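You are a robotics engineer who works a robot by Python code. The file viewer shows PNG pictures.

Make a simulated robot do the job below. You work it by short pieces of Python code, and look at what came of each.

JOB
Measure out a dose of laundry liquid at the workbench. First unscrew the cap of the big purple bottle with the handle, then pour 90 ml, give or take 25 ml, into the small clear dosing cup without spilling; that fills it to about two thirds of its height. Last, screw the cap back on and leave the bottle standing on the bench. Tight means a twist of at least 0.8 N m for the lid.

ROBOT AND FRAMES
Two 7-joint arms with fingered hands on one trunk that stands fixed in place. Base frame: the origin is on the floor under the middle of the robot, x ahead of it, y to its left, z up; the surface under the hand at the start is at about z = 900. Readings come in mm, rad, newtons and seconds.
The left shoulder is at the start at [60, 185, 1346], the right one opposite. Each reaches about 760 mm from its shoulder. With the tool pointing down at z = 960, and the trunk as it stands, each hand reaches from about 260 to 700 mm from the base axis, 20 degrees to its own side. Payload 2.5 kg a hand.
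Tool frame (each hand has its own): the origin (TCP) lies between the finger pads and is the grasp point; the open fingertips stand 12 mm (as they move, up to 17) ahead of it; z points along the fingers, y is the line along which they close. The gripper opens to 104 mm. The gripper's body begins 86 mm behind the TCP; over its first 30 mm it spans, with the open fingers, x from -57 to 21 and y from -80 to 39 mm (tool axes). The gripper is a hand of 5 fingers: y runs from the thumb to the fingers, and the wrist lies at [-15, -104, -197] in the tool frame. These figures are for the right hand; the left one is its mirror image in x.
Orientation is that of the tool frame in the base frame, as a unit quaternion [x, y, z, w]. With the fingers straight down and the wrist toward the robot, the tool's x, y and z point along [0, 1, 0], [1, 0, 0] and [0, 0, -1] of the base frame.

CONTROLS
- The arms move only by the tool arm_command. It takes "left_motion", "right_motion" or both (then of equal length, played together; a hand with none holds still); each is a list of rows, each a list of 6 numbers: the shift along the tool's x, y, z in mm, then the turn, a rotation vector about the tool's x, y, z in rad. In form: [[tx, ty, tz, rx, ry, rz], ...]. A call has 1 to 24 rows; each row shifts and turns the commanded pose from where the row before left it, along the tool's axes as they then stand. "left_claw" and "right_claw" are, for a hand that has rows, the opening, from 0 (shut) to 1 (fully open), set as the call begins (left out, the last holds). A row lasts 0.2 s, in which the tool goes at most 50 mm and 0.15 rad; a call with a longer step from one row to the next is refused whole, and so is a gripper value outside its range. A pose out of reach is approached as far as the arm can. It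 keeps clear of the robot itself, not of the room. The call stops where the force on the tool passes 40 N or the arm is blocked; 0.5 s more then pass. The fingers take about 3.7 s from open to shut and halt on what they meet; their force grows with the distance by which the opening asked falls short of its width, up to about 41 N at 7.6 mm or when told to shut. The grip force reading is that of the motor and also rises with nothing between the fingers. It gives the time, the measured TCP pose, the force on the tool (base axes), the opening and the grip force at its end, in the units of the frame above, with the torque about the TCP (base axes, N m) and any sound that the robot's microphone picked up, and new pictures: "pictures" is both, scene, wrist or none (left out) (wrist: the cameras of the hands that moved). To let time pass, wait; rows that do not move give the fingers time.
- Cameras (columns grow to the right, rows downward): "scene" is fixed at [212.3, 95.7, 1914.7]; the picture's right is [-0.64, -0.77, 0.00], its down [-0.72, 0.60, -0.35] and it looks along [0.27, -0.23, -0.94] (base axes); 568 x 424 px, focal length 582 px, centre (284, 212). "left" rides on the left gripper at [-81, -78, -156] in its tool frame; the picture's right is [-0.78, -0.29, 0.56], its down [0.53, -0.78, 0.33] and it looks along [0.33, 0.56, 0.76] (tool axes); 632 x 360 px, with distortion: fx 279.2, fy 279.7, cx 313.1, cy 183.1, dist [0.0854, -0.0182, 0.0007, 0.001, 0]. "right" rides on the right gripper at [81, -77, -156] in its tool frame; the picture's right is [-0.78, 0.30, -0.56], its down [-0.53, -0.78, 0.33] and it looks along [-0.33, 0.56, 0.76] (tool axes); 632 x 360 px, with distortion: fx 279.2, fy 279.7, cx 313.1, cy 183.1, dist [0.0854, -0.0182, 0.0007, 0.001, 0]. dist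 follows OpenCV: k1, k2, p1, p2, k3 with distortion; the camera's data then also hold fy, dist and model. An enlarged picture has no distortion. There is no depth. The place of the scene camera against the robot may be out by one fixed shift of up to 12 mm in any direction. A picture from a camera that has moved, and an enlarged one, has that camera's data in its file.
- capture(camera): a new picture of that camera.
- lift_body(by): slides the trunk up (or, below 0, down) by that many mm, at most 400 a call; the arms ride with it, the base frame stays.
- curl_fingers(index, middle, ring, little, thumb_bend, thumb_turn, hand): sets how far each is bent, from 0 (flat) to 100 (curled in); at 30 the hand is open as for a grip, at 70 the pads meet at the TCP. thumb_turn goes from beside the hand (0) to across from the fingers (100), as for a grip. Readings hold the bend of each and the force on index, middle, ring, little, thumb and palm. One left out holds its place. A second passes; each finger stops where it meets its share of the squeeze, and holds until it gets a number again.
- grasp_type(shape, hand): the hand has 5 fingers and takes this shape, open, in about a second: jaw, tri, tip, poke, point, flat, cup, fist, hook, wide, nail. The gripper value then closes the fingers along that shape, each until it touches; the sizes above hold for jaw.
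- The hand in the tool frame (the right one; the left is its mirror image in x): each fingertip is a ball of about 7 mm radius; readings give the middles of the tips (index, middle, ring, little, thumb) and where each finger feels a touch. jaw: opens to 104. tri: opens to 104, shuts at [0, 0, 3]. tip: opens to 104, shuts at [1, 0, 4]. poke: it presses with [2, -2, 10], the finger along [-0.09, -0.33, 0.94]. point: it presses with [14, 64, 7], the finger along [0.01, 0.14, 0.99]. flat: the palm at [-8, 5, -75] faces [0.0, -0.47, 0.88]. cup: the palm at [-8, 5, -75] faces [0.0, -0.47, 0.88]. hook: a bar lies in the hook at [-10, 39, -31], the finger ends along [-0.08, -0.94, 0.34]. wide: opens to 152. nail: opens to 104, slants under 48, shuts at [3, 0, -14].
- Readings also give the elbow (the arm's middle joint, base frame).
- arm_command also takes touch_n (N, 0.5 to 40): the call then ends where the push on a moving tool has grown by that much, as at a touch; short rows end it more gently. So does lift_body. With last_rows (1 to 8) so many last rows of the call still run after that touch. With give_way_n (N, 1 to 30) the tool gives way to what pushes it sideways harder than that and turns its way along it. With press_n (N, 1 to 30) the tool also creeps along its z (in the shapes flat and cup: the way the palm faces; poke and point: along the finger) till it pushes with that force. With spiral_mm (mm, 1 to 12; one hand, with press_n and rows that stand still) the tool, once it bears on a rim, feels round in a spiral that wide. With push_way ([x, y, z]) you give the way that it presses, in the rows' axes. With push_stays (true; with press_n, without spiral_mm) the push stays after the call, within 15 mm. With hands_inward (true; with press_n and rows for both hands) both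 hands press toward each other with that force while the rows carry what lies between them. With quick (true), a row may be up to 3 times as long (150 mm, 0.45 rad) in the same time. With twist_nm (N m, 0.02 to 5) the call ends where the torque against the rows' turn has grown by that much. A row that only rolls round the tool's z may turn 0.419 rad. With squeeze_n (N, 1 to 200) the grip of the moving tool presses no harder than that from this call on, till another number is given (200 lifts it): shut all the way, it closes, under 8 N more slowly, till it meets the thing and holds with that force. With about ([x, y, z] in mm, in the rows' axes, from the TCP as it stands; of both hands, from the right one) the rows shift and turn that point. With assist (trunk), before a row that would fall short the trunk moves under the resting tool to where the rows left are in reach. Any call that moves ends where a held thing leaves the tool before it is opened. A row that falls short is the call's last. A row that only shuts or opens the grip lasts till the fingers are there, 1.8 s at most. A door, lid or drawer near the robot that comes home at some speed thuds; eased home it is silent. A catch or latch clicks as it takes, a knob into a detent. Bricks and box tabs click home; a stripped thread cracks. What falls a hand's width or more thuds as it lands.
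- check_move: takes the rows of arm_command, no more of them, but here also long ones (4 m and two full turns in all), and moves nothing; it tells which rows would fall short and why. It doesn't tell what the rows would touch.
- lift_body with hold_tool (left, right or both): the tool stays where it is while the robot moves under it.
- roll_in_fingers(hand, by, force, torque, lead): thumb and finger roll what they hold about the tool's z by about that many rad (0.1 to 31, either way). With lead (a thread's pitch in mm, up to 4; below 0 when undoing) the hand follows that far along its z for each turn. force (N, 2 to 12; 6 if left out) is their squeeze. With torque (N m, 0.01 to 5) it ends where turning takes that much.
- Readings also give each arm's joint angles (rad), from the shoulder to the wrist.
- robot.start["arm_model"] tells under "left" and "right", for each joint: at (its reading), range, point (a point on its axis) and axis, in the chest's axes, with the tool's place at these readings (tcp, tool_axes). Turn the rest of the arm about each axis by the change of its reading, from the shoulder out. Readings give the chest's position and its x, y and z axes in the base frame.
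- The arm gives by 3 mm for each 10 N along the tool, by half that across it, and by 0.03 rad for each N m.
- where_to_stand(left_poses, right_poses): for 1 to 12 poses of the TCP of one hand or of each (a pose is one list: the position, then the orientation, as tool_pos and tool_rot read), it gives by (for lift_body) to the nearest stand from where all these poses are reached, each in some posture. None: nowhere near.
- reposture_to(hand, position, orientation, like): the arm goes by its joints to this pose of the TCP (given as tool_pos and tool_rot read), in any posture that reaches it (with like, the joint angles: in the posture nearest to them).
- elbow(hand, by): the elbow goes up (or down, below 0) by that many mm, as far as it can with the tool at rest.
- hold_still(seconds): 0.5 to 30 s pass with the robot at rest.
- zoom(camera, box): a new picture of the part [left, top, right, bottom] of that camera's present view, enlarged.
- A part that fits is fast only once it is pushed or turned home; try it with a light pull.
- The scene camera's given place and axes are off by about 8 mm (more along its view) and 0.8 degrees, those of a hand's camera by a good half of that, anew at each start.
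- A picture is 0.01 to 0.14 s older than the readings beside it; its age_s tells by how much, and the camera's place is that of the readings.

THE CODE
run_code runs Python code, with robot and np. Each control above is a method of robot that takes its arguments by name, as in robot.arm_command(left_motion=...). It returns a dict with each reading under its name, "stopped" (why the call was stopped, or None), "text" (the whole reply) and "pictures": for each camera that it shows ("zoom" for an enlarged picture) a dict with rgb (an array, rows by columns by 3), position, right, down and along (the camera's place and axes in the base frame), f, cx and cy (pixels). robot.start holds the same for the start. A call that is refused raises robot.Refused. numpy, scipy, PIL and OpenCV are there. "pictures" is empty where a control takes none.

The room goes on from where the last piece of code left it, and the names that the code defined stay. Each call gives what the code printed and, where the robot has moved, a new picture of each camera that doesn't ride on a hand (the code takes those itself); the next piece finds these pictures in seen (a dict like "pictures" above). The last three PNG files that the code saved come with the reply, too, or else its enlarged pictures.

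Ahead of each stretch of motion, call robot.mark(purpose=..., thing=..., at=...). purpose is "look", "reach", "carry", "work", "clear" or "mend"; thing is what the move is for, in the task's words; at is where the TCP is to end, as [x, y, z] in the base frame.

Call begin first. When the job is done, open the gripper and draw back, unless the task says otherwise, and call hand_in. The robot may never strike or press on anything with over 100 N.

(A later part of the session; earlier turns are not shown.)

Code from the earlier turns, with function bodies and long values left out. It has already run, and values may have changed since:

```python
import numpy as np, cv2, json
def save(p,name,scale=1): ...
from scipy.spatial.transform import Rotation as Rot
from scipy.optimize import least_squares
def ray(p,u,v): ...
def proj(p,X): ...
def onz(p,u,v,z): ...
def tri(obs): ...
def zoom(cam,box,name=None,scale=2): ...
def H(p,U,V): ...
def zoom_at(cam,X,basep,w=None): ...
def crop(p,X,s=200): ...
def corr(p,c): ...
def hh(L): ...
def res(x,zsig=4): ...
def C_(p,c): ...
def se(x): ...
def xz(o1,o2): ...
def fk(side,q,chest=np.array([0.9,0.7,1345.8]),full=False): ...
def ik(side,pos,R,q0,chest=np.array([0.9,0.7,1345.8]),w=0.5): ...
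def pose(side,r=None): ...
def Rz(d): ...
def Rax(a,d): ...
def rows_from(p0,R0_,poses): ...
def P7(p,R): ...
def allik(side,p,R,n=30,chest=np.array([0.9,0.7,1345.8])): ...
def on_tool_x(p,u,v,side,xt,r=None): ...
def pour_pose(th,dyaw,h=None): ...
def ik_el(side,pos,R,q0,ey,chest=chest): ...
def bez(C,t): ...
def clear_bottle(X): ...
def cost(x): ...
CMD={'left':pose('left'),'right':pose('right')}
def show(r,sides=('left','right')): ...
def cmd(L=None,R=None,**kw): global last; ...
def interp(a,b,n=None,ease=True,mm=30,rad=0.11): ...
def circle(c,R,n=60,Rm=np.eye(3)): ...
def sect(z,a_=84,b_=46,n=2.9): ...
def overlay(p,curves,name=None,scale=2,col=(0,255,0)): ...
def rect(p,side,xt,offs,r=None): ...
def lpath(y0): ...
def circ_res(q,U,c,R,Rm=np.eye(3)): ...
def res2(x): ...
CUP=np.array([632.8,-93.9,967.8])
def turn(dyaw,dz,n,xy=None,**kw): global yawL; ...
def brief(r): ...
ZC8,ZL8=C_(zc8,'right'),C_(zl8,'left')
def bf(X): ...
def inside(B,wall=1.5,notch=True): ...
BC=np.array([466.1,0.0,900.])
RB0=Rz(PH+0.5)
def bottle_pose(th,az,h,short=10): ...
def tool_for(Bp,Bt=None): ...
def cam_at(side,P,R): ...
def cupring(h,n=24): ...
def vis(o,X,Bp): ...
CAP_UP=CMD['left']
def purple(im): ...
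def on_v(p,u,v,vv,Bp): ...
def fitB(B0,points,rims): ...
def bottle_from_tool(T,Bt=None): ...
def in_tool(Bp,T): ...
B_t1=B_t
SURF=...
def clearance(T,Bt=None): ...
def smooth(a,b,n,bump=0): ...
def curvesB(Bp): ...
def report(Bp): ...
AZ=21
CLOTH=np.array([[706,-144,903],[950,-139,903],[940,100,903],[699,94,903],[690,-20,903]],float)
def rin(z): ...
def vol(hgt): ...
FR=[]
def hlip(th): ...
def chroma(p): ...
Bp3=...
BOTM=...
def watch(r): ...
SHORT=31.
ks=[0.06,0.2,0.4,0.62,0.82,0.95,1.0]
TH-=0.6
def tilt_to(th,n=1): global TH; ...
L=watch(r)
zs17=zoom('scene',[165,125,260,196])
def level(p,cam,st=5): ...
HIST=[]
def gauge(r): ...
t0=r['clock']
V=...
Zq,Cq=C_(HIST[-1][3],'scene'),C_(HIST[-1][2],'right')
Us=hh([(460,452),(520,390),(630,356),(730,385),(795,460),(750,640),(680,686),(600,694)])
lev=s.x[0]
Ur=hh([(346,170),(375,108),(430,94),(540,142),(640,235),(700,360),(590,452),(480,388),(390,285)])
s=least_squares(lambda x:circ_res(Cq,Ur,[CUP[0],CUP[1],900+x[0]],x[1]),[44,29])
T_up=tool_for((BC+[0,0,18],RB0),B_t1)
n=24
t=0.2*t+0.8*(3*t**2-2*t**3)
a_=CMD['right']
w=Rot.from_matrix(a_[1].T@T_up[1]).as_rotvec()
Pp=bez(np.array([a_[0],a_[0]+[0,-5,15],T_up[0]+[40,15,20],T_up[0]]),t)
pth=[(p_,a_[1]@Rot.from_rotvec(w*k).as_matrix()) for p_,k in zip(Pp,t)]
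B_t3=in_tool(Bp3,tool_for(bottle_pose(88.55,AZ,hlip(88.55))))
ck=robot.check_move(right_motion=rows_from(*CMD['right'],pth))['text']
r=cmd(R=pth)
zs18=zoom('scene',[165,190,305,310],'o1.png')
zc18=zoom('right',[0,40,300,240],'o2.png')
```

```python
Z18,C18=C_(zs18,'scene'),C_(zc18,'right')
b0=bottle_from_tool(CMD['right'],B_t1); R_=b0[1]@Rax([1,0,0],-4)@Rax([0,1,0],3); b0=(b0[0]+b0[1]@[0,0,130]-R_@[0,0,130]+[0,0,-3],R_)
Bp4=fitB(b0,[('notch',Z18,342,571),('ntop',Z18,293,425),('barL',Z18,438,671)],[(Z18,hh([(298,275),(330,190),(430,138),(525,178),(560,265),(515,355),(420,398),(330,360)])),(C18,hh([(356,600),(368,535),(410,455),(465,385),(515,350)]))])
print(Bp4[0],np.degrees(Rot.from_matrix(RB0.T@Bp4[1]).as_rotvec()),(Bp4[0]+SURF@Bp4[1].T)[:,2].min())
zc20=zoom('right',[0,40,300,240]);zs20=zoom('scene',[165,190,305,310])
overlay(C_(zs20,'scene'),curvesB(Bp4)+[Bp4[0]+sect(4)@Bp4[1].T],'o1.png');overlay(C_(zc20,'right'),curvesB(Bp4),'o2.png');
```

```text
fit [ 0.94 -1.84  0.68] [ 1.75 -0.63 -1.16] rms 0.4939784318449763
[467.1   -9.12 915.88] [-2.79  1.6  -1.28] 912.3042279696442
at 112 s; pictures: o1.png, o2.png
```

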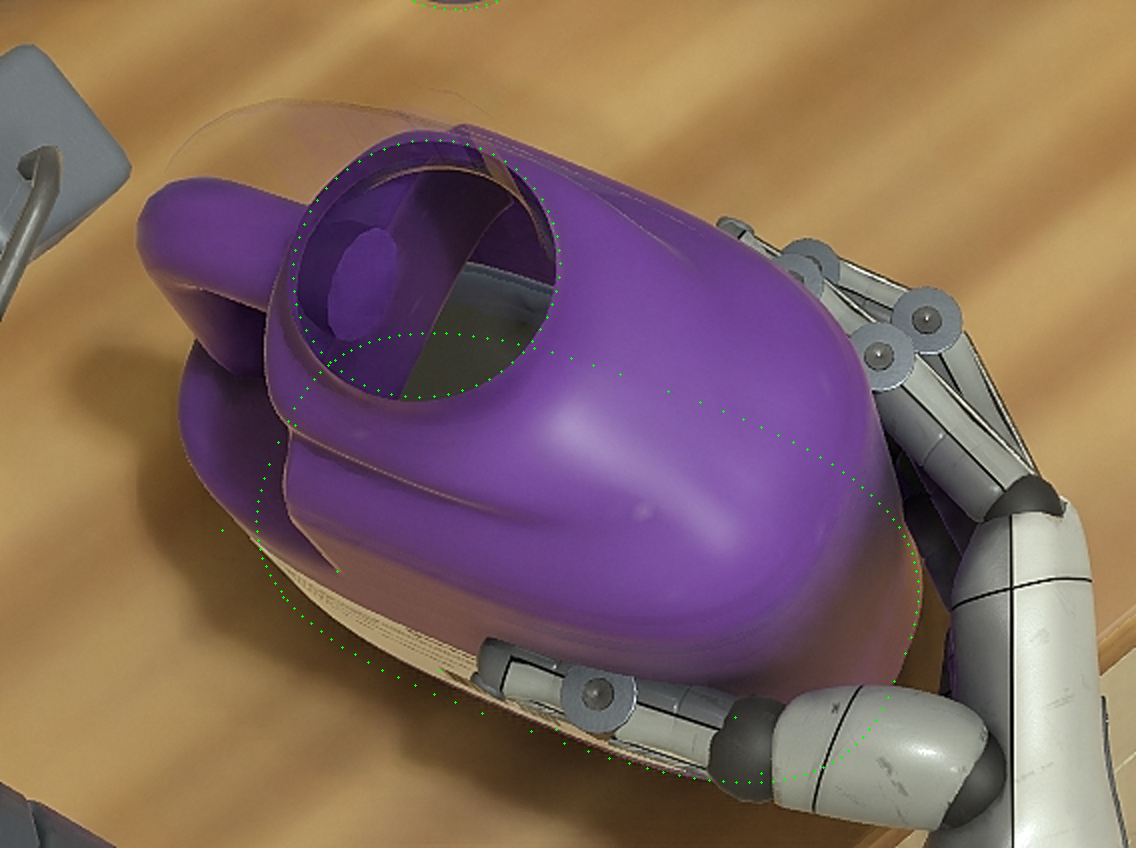

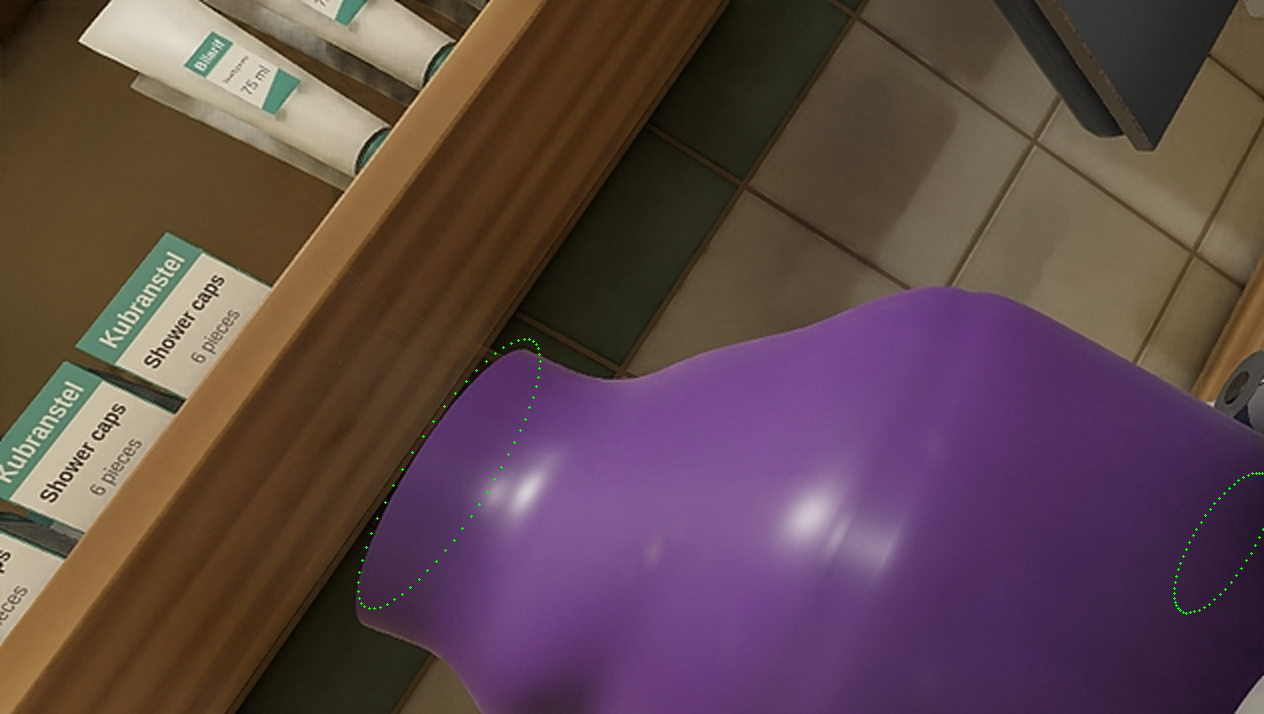

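```python
R_=Bp4[1]@Rax([1,0,0],-0.7); top=Bp4[0]+Bp4[1]@[0,0,200]; Bp4b=(top-R_@[0,0,200],R_)
B_t4=in_tool(Bp4b,CMD['right'])
Ta=tool_for((BC+[0,-1,5],RB0),B_t4)
pth=smooth(CMD['right'],Ta,5)+[(Ta[0]-[0,0,1.5*k],Ta[1]) for k in range(1,7)]
print(robot.check_move(right_motion=rows_from(*CMD['right'],pth))['text'].split('\n')[0],pth[-1][0])
robot.mark(purpose='carry',thing='big purple bottle',at=[float(v) for v in pth[-1][0]])
r=cmd(R=pth,touch_n=9.5);brief(r);print(r['right_fingertips'])
zs21=zoom('scene',[165,190,305,310]);zc21=zoom('right',[0,40,300,240])
Bq=(BC+[0,-1,0],RB0)
overlay(C_(zs21,'scene'),curvesB(Bq),'o1.png');overlay(C_(zc21,'right'),curvesB(Bq),'o2.png');
```

```text
every row is in reach [ 441.79  -15.37 1030.32]
t 115.4 stop stopped in row 11 (right hand): the force on the tool changed by as much as was asked; the commanded pose now lies on the row's line, as far along as the tool got {}
   left [440.3, 190.1, 1264.2] rot [ 0.    0.   35.38] F [-0.8, -0.7, -0.2] M [0.0, -0.01, 0.03] ff [7.0, 7.3, 0.1, 0.0, 14.0, 0.0]
   right [441.6, -13.0, 1035.9] rot [ 6.67 -3.42  0.14] F [1.2, -0.9, -5.3] M [0.07, 0.09, 0.0] ff [30.4, 13.7, 4.6, 0.1, 46.5, 0.1]
[[6.0, 50.2, 4.9], [-11.3, 50.4, 4.4], [-28.2, 51.2, 0.6], [-43.0, 58.5, -19.4], [-7.9, -49.4, 3.8]]
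at 115 s; pictures: scene, o1.png, o2.png
```

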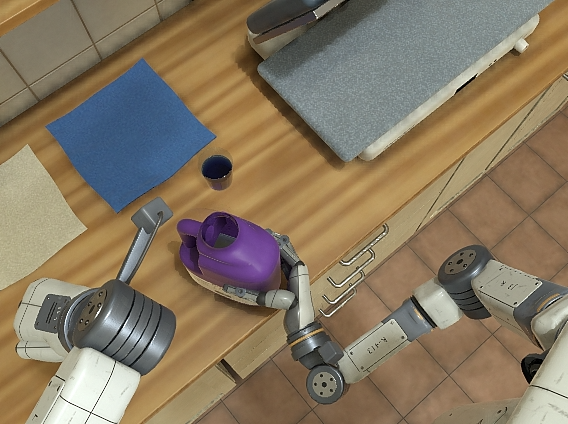

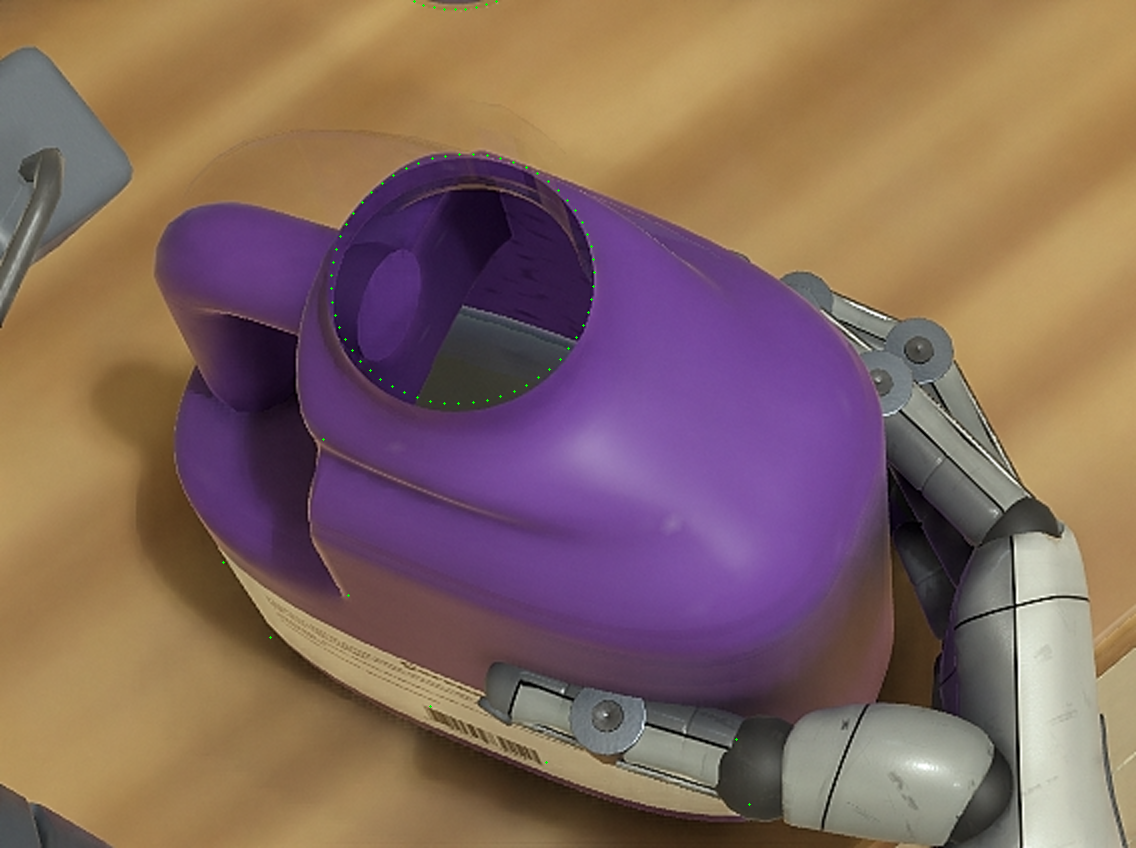

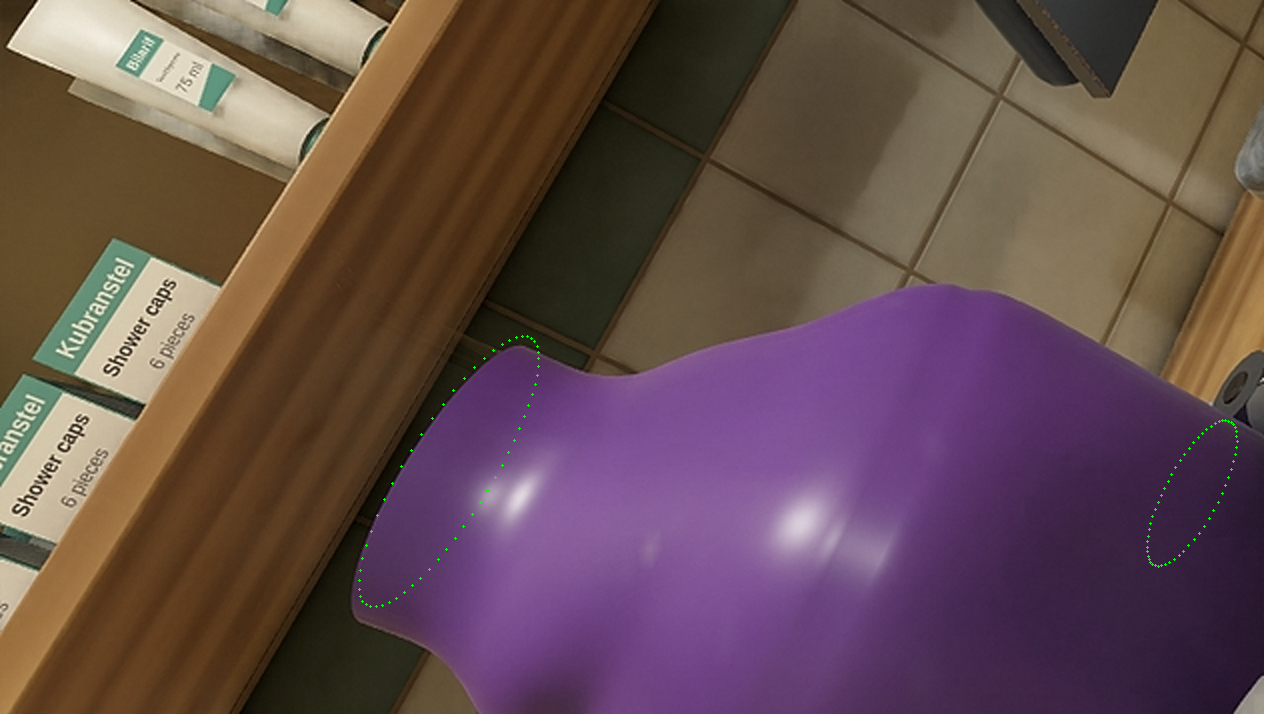

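```python
r=cmd(R=[(CMD['right'][0]-[0,0,1.3],CMD['right'][1])]);brief(r)
Tc=(np.array([466.6,0.4,1218.]),CAP_UP[1])
robot.mark(purpose='carry',thing='cap of the bottle',at=[466.6,0.4,1175.])
r=cmd(L=smooth(CMD['left'],Tc,10,10));brief(r);print(r['left_fingertips'],r['left_joint angles'])
zc22=zoom('right',[0,40,300,240],'o3.png');zl22=zoom('left',[240,160,480,340],'o2.png')
```

```text
t 115.9 stop None {}
   left [440.4, 189.6, 1264.0] rot [ 0.    0.   35.38] F [-0.5, 0.1, 0.8] M [0.05, -0.02, 0.01] ff [7.0, 7.3, 0.0, 0.0, 14.0, 0.1]
   right [441.8, -13.3, 1035.6] rot [ 6.85 -3.47  0.16] F [0.9, -1.0, -2.2] M [0.07, 0.14, 0.02] ff [30.9, 13.8, 4.5, 0.0, 46.7, 0.0]
t 118.4 stop None {}
   left [466.6, 1.5, 1217.0] rot [-0.26  0.26 65.29] F [0.9, -0.5, 0.7] M [0.04, 0.0, 0.0] ff [7.0, 7.2, 0.0, 0.1, 13.9, 0.1]
   right [440.5, -14.9, 1034.8] rot [ 6.56 -3.28  0.06] F [1.3, -2.6, -0.5] M [-0.16, 0.26, 0.01] ff [26.9, 12.9, 3.9, 8.7, 47.8, 0.0]
[[-7.5, 29.6, 4.0], [8.9, 30.0, 3.5], [25.3, -3.9, -65.7], [36.4, -6.0, -69.9], [0.3, -36.3, 2.7]] [2.014, -0.063, -1.913, 1.288, 1.656, -1.833, 2.342]
at 118 s; pictures: scene, o3.png, o2.png
```

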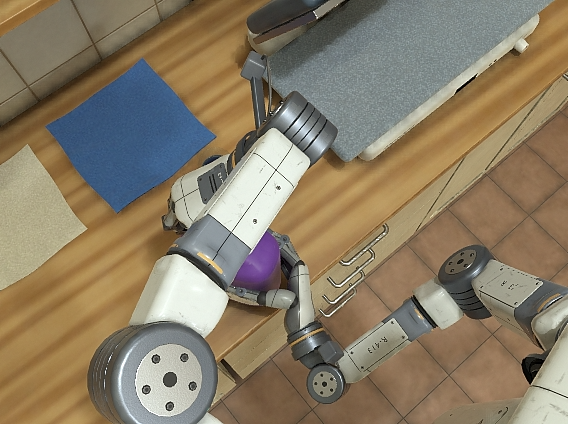

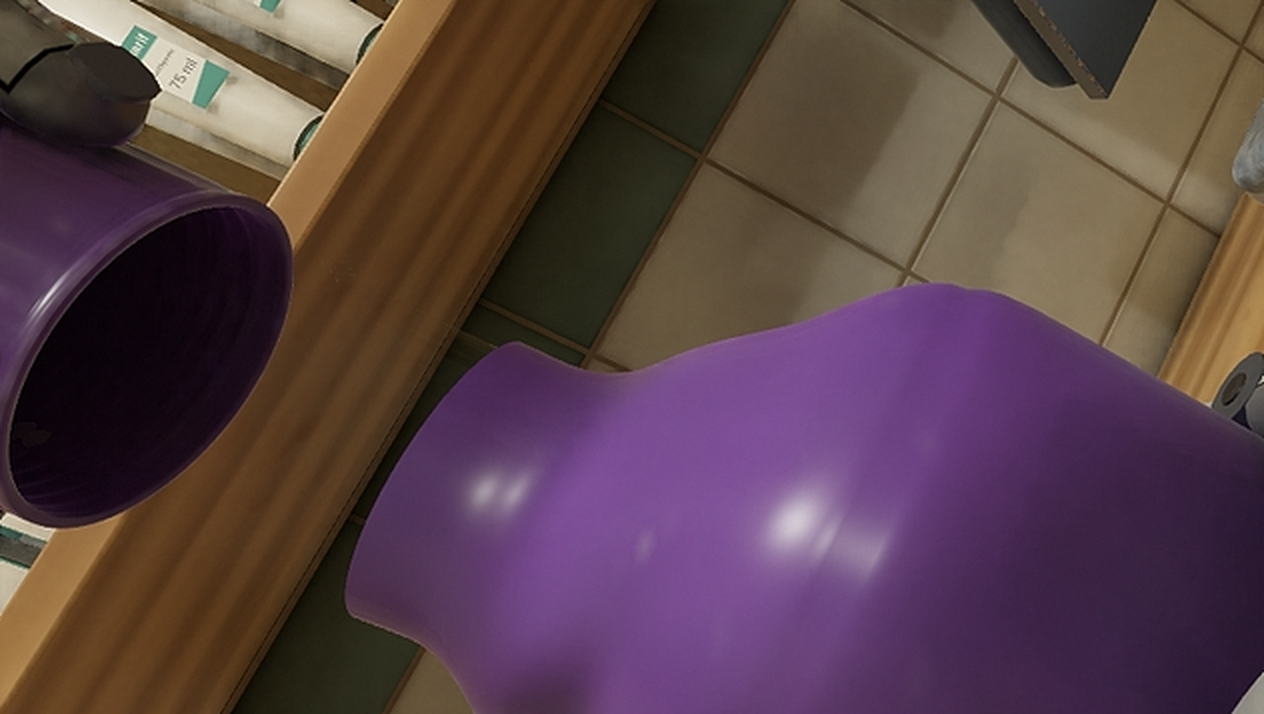

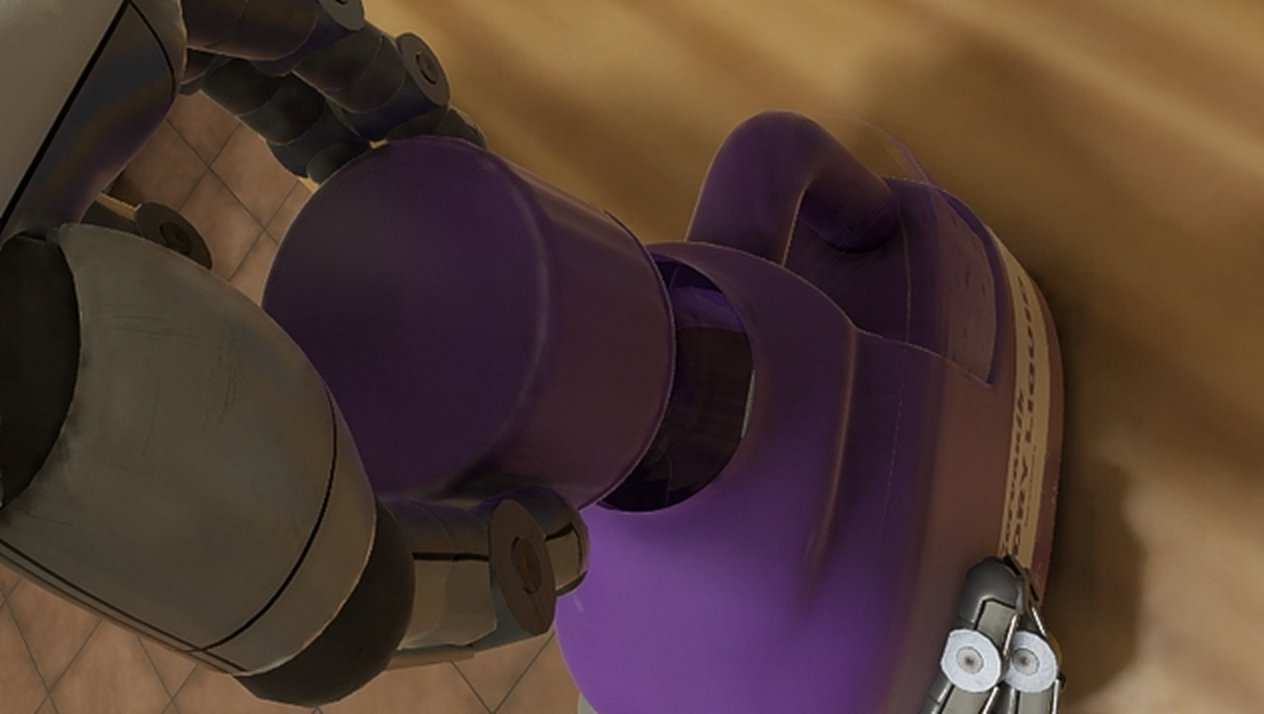

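```python
def fitc(obs,x0,R):
    s=least_squares(lambda x:np.concatenate([circ_res(q,U,x,R) for q,U in obs]),x0); return s.x,round(float(np.sqrt(np.mean(s.fun**2))),2)
C22,L22=C_(zc22,'right'),C_(zl22,'left')
nk=fitc([(C22,hh([(345,598),(357,535),(400,450),(458,380),(512,342)])),(L22,hh([(678,258),(724,292),(753,350),(750,425),(714,482),(645,511)]))],[466,0,1152],25.8)
cp=fitc([(C22,hh([(230,192),(278,215),(293,270),(270,350),(215,440),(130,508),(70,528),(15,512)])),(L22,hh([(612,213),(652,260),(675,340),(660,425),(610,495)]))],[466,0,1194],29.17)
print(nk,cp,cp[0]-nk[0])
nk8=fitc([(ZC8,hh([(309,515),(318,472),(362,397),(430,320),(490,268),(520,258)])),(ZL8,hh([(680,257),(725,290),(752,345),(750,420),(715,475),(650,504)]))],[466,0,1152],25.8)
cp8=fitc([(ZC8,hh([(200,24),(252,50),(272,110),(250,195),(190,278),(100,342),(20,363)])),(ZL8,hh([(614,209),(657,257),(679,338),(664,420),(612,490)]))],[466,0,1198],29.17)
print(nk8,cp8,cp8[0]-nk8[0])
```

```text
(array([ 467.11,   -0.51, 1153.06]), 0.32) (array([ 464.83,    0.13, 1194.29]), 0.63) [-2.28  0.64 41.23]
(array([ 465.81,    0.42, 1152.27]), 0.24) (array([ 464.35,   -0.98, 1198.06]), 0.59) [-1.46 -1.4  45.78]
at 118 s; pictures: none, as the robot has not moved
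```

```python
xy=np.array([468.2,-0.4])
robot.mark(purpose='carry',thing='cap of the bottle',at=[468.2,-0.4,1174.])
pth=[(np.r_[xy,z],CAP_UP[1]) for z in [1213,1209,1205,1201,1196,1191,1186,1182,1179,1177,1175,1173.5,1172,1170.5]]
r=cmd(L=pth,touch_n=4);brief(r);print(r['left_fingertips'])
zc23=zoom('right',[0,40,300,240],'o3.png');zl23=zoom('left',[240,160,480,340],'o2.png')
```

```text
t 120.1 stop stopped in row 6 (left hand): the force on the tool changed by as much as was asked; the commanded pose now lies on the row's line, as far along as the tool got {}
   left [469.4, 0.7, 1201.0] rot [ 0.    0.   65.29] F [-0.6, 1.3, -1.4] M [0.02, 0.03, 0.0] ff [6.6, 7.4, 0.1, 0.0, 13.7, 0.0]
   right [440.5, -14.8, 1035.3] rot [ 6.52 -3.12  0.06] F [0.3, -0.5, -4.8] M [0.0, 0.21, -0.1] ff [26.2, 12.3, 3.7, 10.7, 49.1, 0.0]
[[-8.1, 29.4, 4.0], [9.1, 30.9, 2.9], [25.3, -3.9, -65.7], [36.4, -6.0, -69.9], [1.8, -36.7, 2.9]]
at 120 s; pictures: scene, o3.png, o2.png
```

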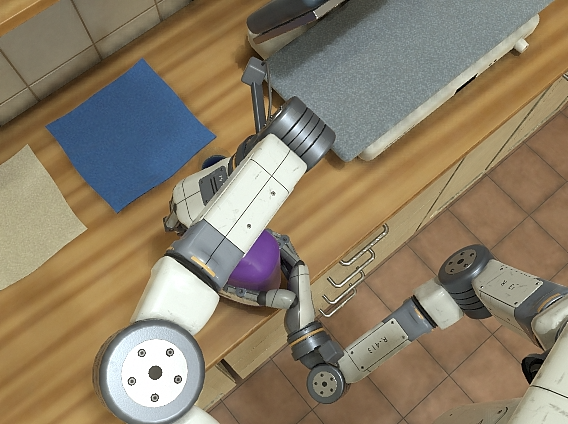

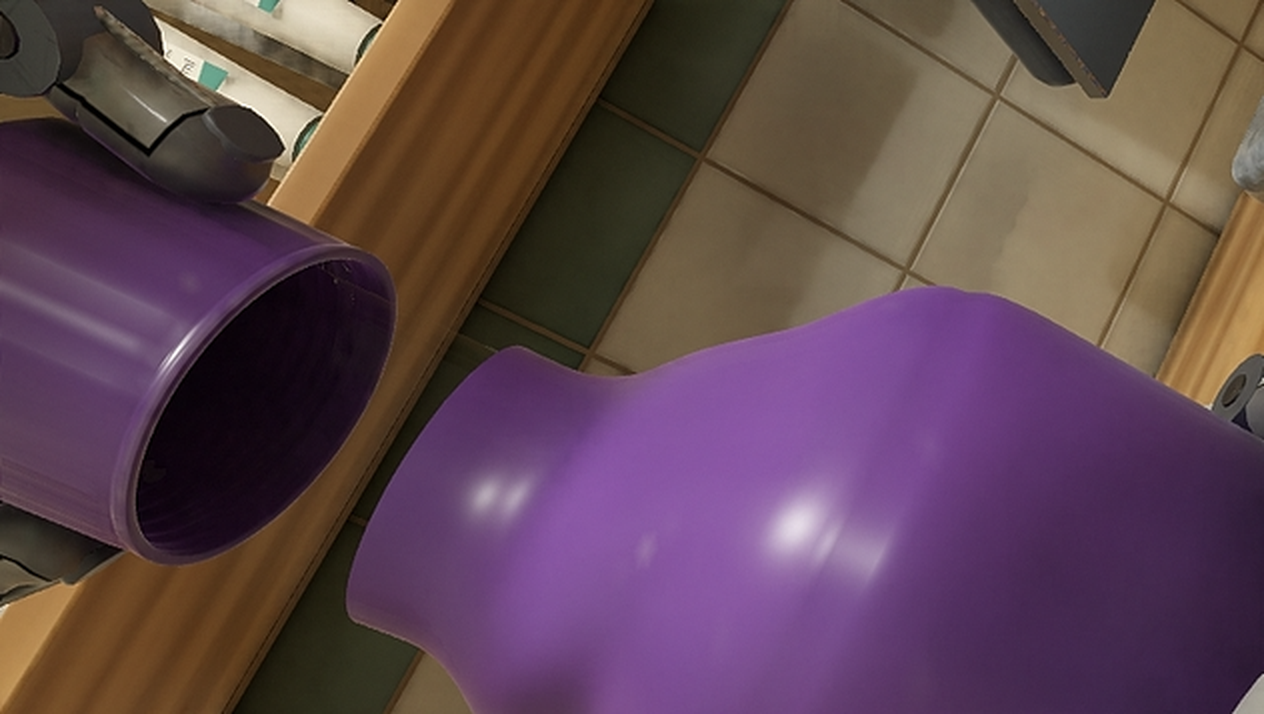

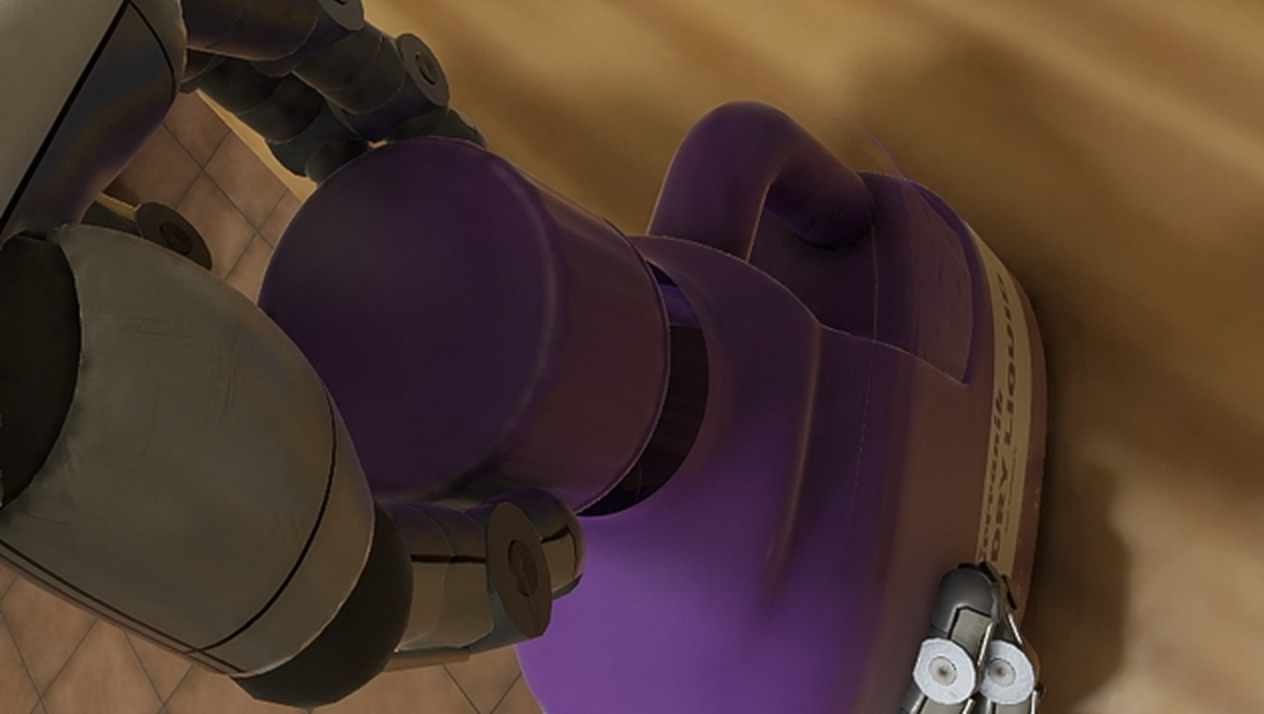

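```python
C23,L23=C_(zc23,'right'),C_(zl23,'left')
def fitcap(bot,top,x0):
    def f(x):
        Rm=Rot.from_rotvec([x[3],x[4],0]).as_matrix()
        return np.concatenate([circ_res(q,U,x[:3],29.17,Rm) for q,U in bot]+[circ_res(q,U,x[:3]+Rm[:,2]*39.3,27.94,Rm) for q,U in top])
    s=least_squares(f,np.r_[x0,0,0],x_scale=[1,1,1,.02,.02]); return s.x[:3],np.degrees(s.x[3:]),round(float(np.sqrt(np.mean(s.fun**2))),2)
nk=fitc([(C23,hh([(346,603),(358,540),(401,455),(459,385),(513,346)])),(L23,hh([(650,261),(685,295),(707,350),(705,420),(675,475),(600,515)]))],[466,0,1152],25.8);print(nk)
print('now',fitcap([(C23,hh([(340,243),(382,260),(397,305),(378,385),(325,470),(245,542),(185,564),(140,555)])),(L23,hh([(606,218),(647,265),(669,345),(654,428),(603,498)]))],[(L23,hh([(259,300),(280,232),(325,175),(375,147),(430,138),(480,148)]))],[466,0,1178]))
print('before',fitcap([(C22,hh([(230,192),(278,215),(293,270),(270,350),(215,440),(130,508),(70,528),(15,512)])),(L22,hh([(612,213),(652,260),(675,340),(660,425),(610,495)]))],[(L22,hh([(262,300),(283,230),(327,175),(375,147),(430,137),(480,147)]))],[466,0,1194]))
print('at removal',fitcap([(ZC8,hh([(200,24),(252,50),(272,110),(250,195),(190,278),(100,342),(20,363)])),(ZL8,hh([(614,209),(657,257),(679,338),(664,420),(612,490)]))],[(ZL8,hh([(266,300),(286,228),(330,172),(380,143),(433,133),(484,143)]))],[466,0,1198]))
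```

```text
(array([ 466.83,    0.15, 1152.85]), 0.33)
now (array([ 466.54,    0.06, 1178.96]), array([0.54, 2.68]), 0.24)
before (array([ 464.81,   -0.07, 1194.56]), array([-1.43,  0.84]), 0.48)
at removal (array([ 464.1 ,   -1.17, 1198.38]), array([-0.95,  1.55]), 0.38)
at 120 s; pictures: none, as the robot has not moved
```

```python
CMD['left']=(np.r_[xy,1201.],CAP_UP[1]); xy=np.array([467.4,-0.2])
pth=[(np.r_[xy,z],CAP_UP[1]) for z in [1199,1197,1194,1191,1188,1185,1182,1179,1177,1175,1173.5,1172,1170.5]]
r=cmd(L=pth,touch_n=7);brief(r);print(r['left_fingertips'])
zc24=zoom('right',[0,40,300,240],'o3.png');zl24=zoom('left',[240,160,480,340],'o2.png')
```

```text
t 123.0 stop None {}
   left [468.0, 0.1, 1171.6] rot [ 0.    0.   65.29] F [-2.6, 1.3, 3.1] M [0.0, -0.01, -0.02] ff [7.1, 7.4, 0.0, 0.1, 13.3, 0.2]
   right [440.7, -15.3, 1035.1] rot [ 6.43 -3.06 -0.03] F [1.2, -2.1, -5.8] M [-0.07, 0.28, -0.04] ff [24.7, 12.2, 3.4, 15.9, 50.7, 0.0]
[[-8.0, 30.0, 4.0], [8.8, 30.5, 3.5], [25.3, -3.9, -65.7], [36.4, -6.0, -69.9], [1.8, -36.7, 2.9]]
at 123 s; pictures: scene, o3.png, o2.png
```

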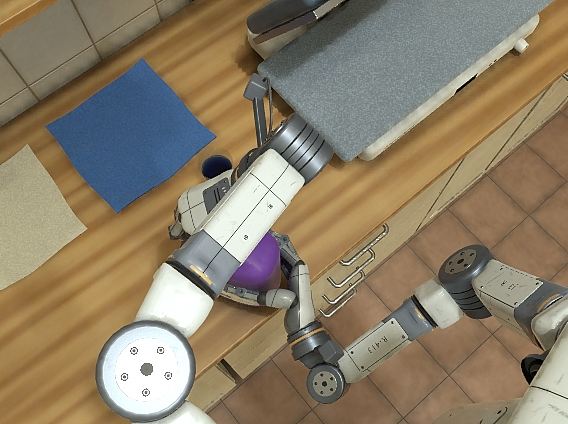

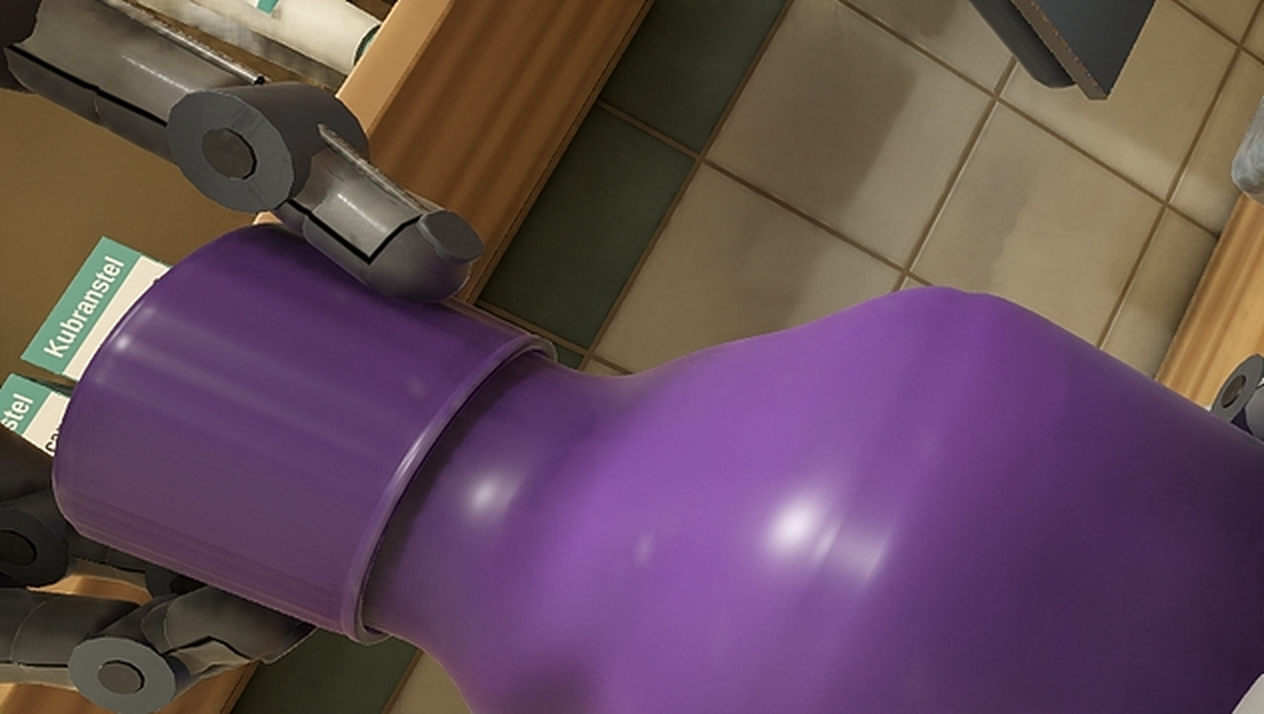

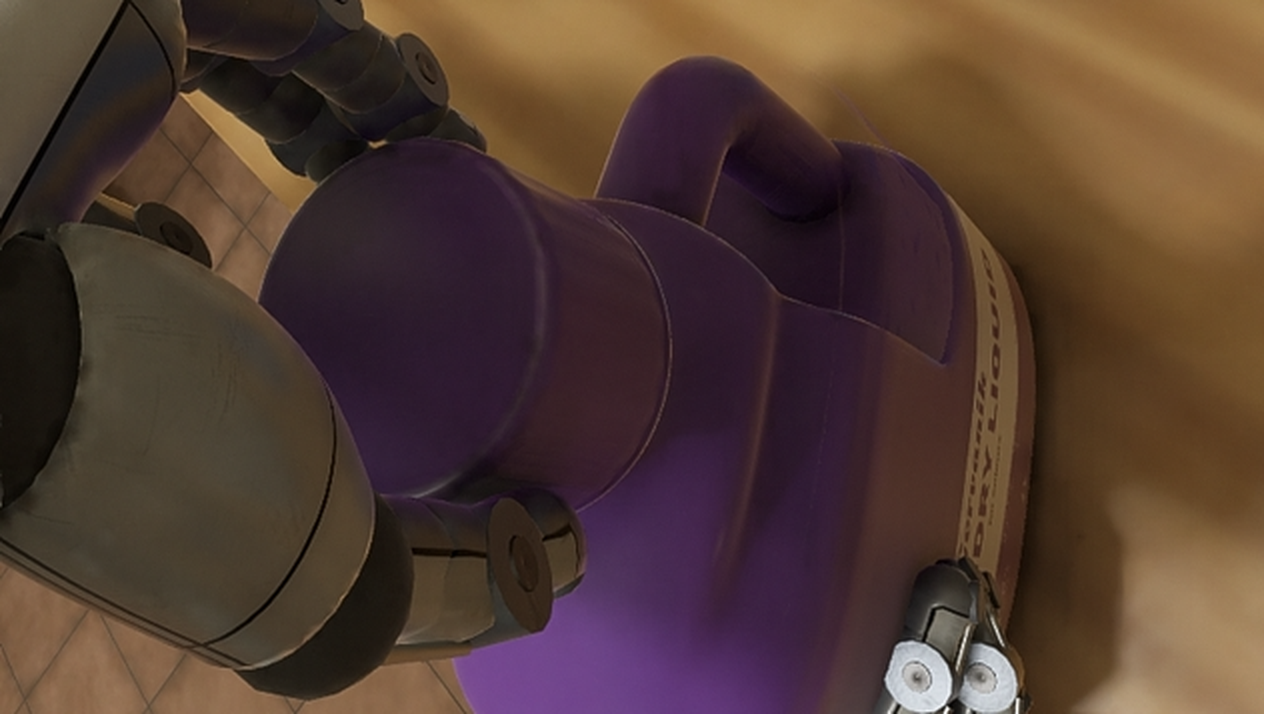

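```python
robot.mark(purpose='work',thing='cap of the bottle',at=[466.8,0.,1168.])
r=turn(-195,-2.2,24,xy=[466.8,0.0],twist_nm=0.45);brief(r);print(r['left_fingertips'],r['left_joint angles'])
zc25=zoom('right',[0,40,300,240],'o3.png');zs25=zoom('scene',[165,190,305,310],'o1.png')
```

```text
t 128.3 stop None {}
   left [468.6, -1.1, 1168.8] rot [  -0.41   -0.81 -129.88] F [-5.0, -1.8, 2.7] M [0.03, -0.03, 0.05] ff [7.5, 8.1, 0.1, 0.0, 11.9, 0.0]
   right [441.7, -15.0, 1036.0] rot [ 6.43 -3.06 -0.03] F [2.8, 0.8, -3.8] M [-0.17, 0.31, -0.11] ff [24.4, 12.3, 3.6, 15.0, 50.3, 0.0]
[[-8.7, 30.2, 3.0], [8.8, 30.5, 3.5], [25.3, -3.9, -65.7], [36.4, -6.0, -69.9], [0.3, -34.9, 3.4]] [1.56, 0.183, -1.447, 0.843, 2.138, -1.655, -1.555]
at 128 s; pictures: scene, o3.png, o1.png
```

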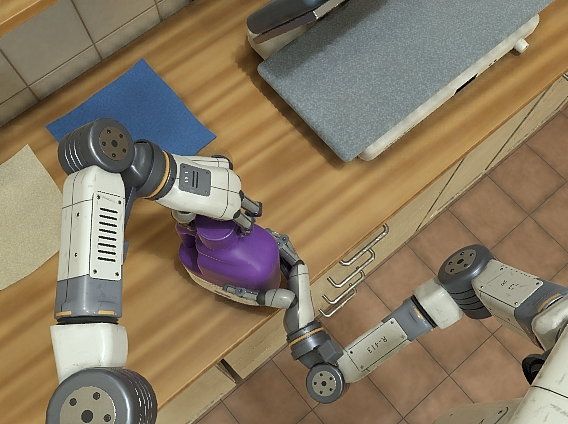

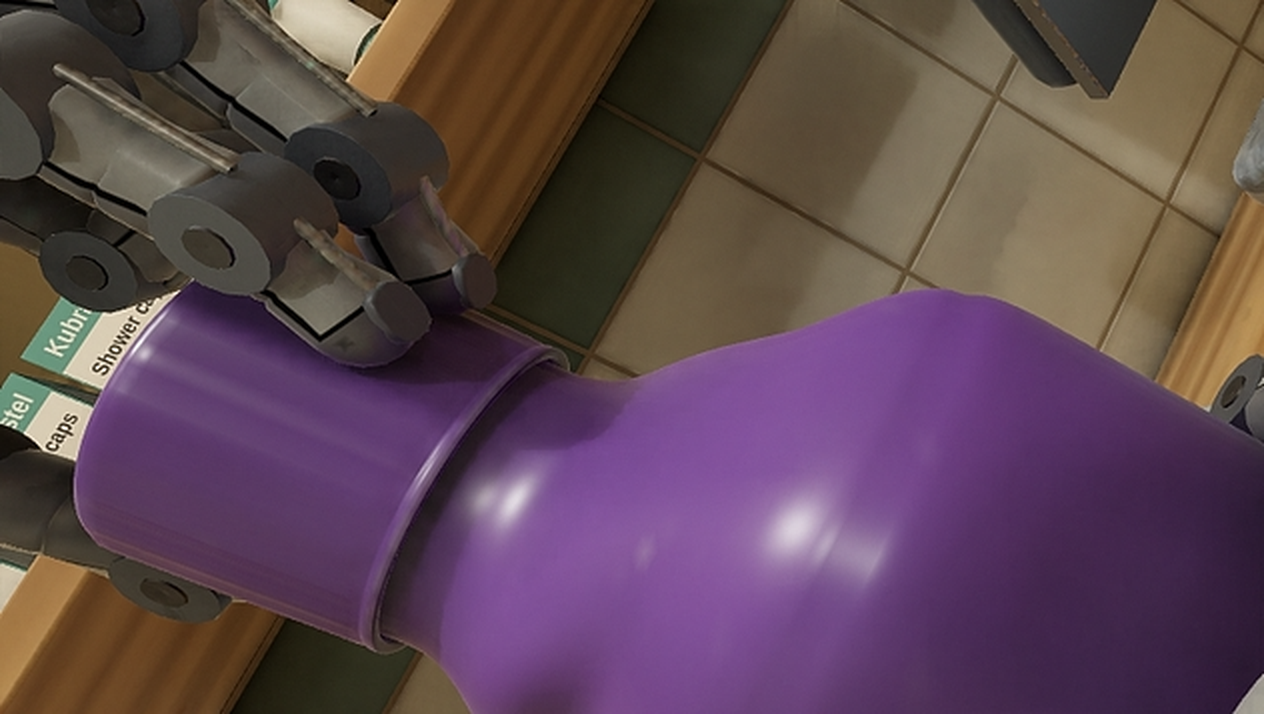

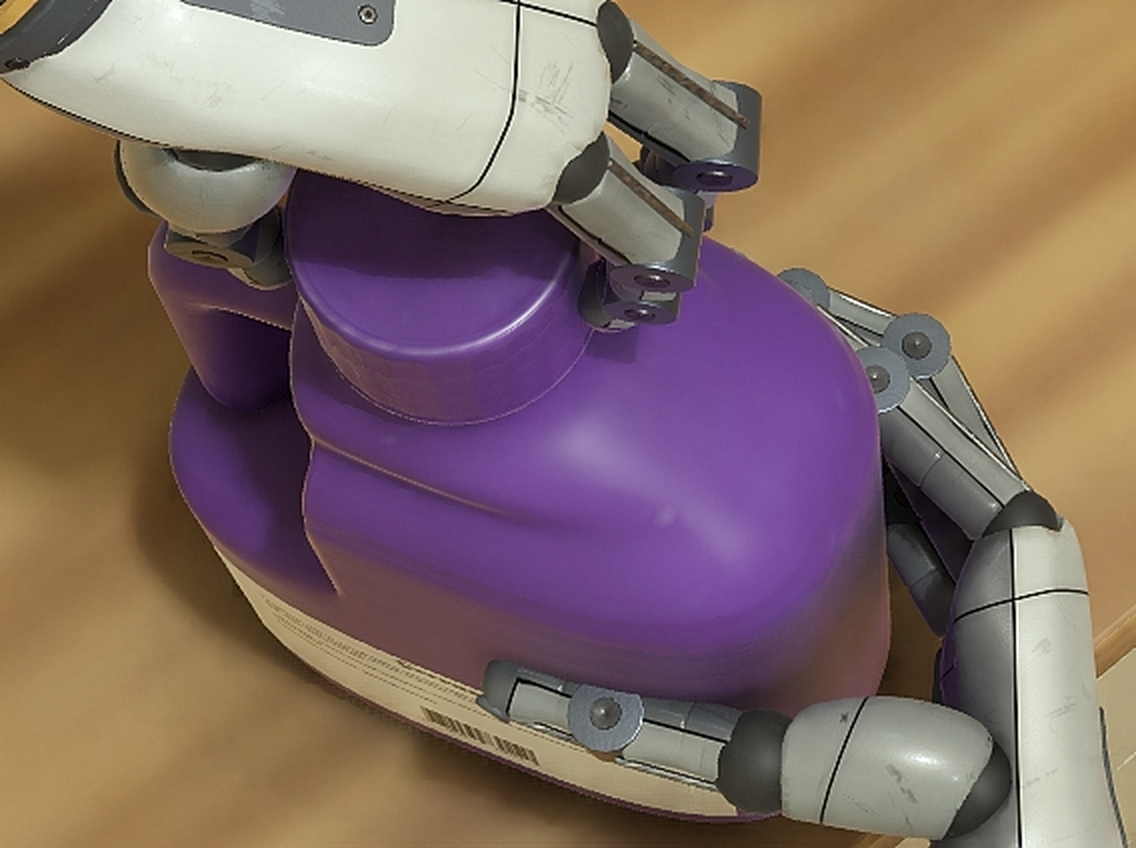

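```python
r=cmd(L=[CMD['left']],R=[(CMD['right'][0]-[0,0,1.0],CMD['right'][1])],left_claw=0.70);print(r['clock'],r['left_fingertips'],r['left_finger forces'])
assert max(r['left_finger forces'])<0.6
r=turn(180,0,10);brief(r)
r=cmd(L=[CMD['left']],left_claw=0.0,squeeze_n=20);brief(r);print(r['left_fingertips'],r.get('left_touch'),CMD['left'][0])
r=turn(-130,-1.0,22,twist_nm=0.3);brief(r);print(r['left_fingertips'],r['text'][:300])
zc26=zoom('right',[0,40,300,240],'o3.png')
```

```text
129.3 [[-9.3, 34.1, 3.8], [9.0, 32.9, 4.7], [25.3, -3.9, -65.7], [36.4, -6.0, -69.9], [0.2, -37.1, 2.4]] [0.6, 0.3, 0.1, 0.0, 0.0, 0.0]
Traceback (most recent call last):
  File "code56", line 3, in <module>
    assert max(r['left_finger forces'])<0.6
           ^^^^^^^^^^^^^^^^^^^^^^^^^^^^^^^^
AssertionError
at 129 s; pictures: scene
```

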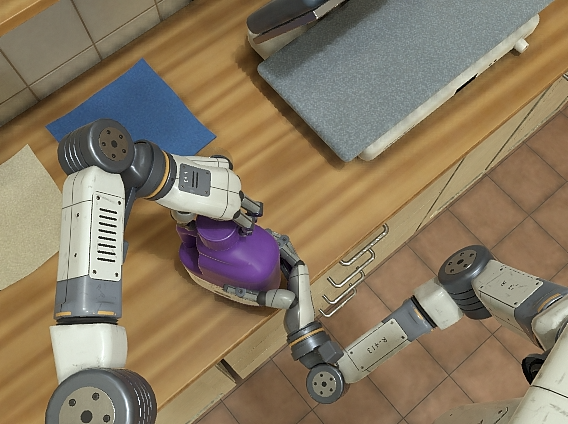

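```python
r=cmd(L=[CMD['left']],left_claw=0.70);print(r['clock'],r['left_fingertips'],r['left_finger forces'])
assert max(r['left_finger forces'])<0.6 and r['left_fingertips'][0][1]>37
r=turn(180,0,10);brief(r)
r=cmd(L=[CMD['left']],left_claw=0.0,squeeze_n=20);brief(r);print(r['left_fingertips'],r.get('left_touch'),CMD['left'][0])
r=turn(-130,-1.0,22,twist_nm=0.3);brief(r);print(r['left_fingertips'],r['text'][:300])
zc26=zoom('right',[0,40,300,240],'o3.png')
```

```text
130.2 [[-9.4, 43.2, 4.9], [9.0, 44.1, 3.7], [24.6, -5.8, -56.5], [36.9, -7.5, -63.4], [-0.3, -44.0, 3.1]] [0.1, 0.0, 0.0, 0.0, 0.0, 0.1]
t 132.7 stop None {}
   left [470.1, 0.7, 1167.6] rot [-0.08 -0.25 50.48] F [-0.2, 0.0, -0.9] M [-0.04, -0.02, -0.01] ff [0.1, 0.0, 0.0, 0.2, 0.0, 0.0]
   right [443.3, -14.7, 1034.3] rot [ 6.37 -3.15  0.06] F [-0.3, -1.3, -2.9] M [-0.12, 0.24, 0.02] ff [25.0, 12.6, 3.6, 14.4, 50.8, 0.0]
t 134.4 stop None {}
   left [470.4, 1.0, 1167.1] rot [-0.17 -0.17 50.12] F [0.24, 0.26, 0.17] M [-0.01, 0.0, -0.02] ff [9.1, 10.0, 0.0, 0.0, 18.2, 0.0]
   right [443.2, -14.7, 1034.3] rot [ 6.45 -3.14 -0.02] F [0.31, -1.4, -1.85] M [-0.13, 0.24, 0.02] ff [25.0, 12.6, 3.4, 14.2, 50.8, 0.0]
[[-9.2, 29.6, 3.8], [9.1, 31.1, 3.3], [24.3, -7.7, -59.0], [36.0, -8.0, -66.2], [0.3, -35.0, 3.2]] [[-7.6, 24.6, 3.8], [8.2, 26.1, 4.2], None, None, [0.9, -29.4, 2.9]] [ 466.8    0.  1168.3]
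t 137.2 stop stopped in row 12 (left hand): the torque grew by the amount asked; the commanded pose is now the measured one {}
   left [470.2, -0.5, 1168.3] rot [ 0.16  0.   -9.49] F [-1.0, -1.0, 0.3] M [0.0, 0.01, 0.35] ff [9.0, 10.9, 0.0, 0.0, 21.6, 0.0]
   right [441.0, -15.6, 1035.7] rot [ 6.5  -2.96 -0.25] F [1.2, 2.1, -5.3] M [-0.1, 0.22, -0.24] ff [23.5, 12.9, 3.6, 14.8, 52.1, 0.0]
[[-9.1, 28.8, 3.5], [8.9, 28.9, 4.3], [25.1, -3.7, -66.2], [37.5, -6.1, -69.3], [-2.0, -35.7, 2.9]] clock: 137.2
left_tool_pos: [470.2, -0.5, 1168.3]
left_tool_rot: [0.763, 0.646, 0.001, -0.001]
left_force: [-1.0, -1.0, 0.3]
left_moment: [0.0, 0.01, 0.35]
left_finger_gap: 46.0
left_grasp_force: 19.9
left_shape: tri
left_bend: [53.0, 53.0, 100.0, 100.0, 55.0, 99.0]
left_finger forces: [9.0, 10.9, 0
at 137 s; pictures: scene, o3.png
```

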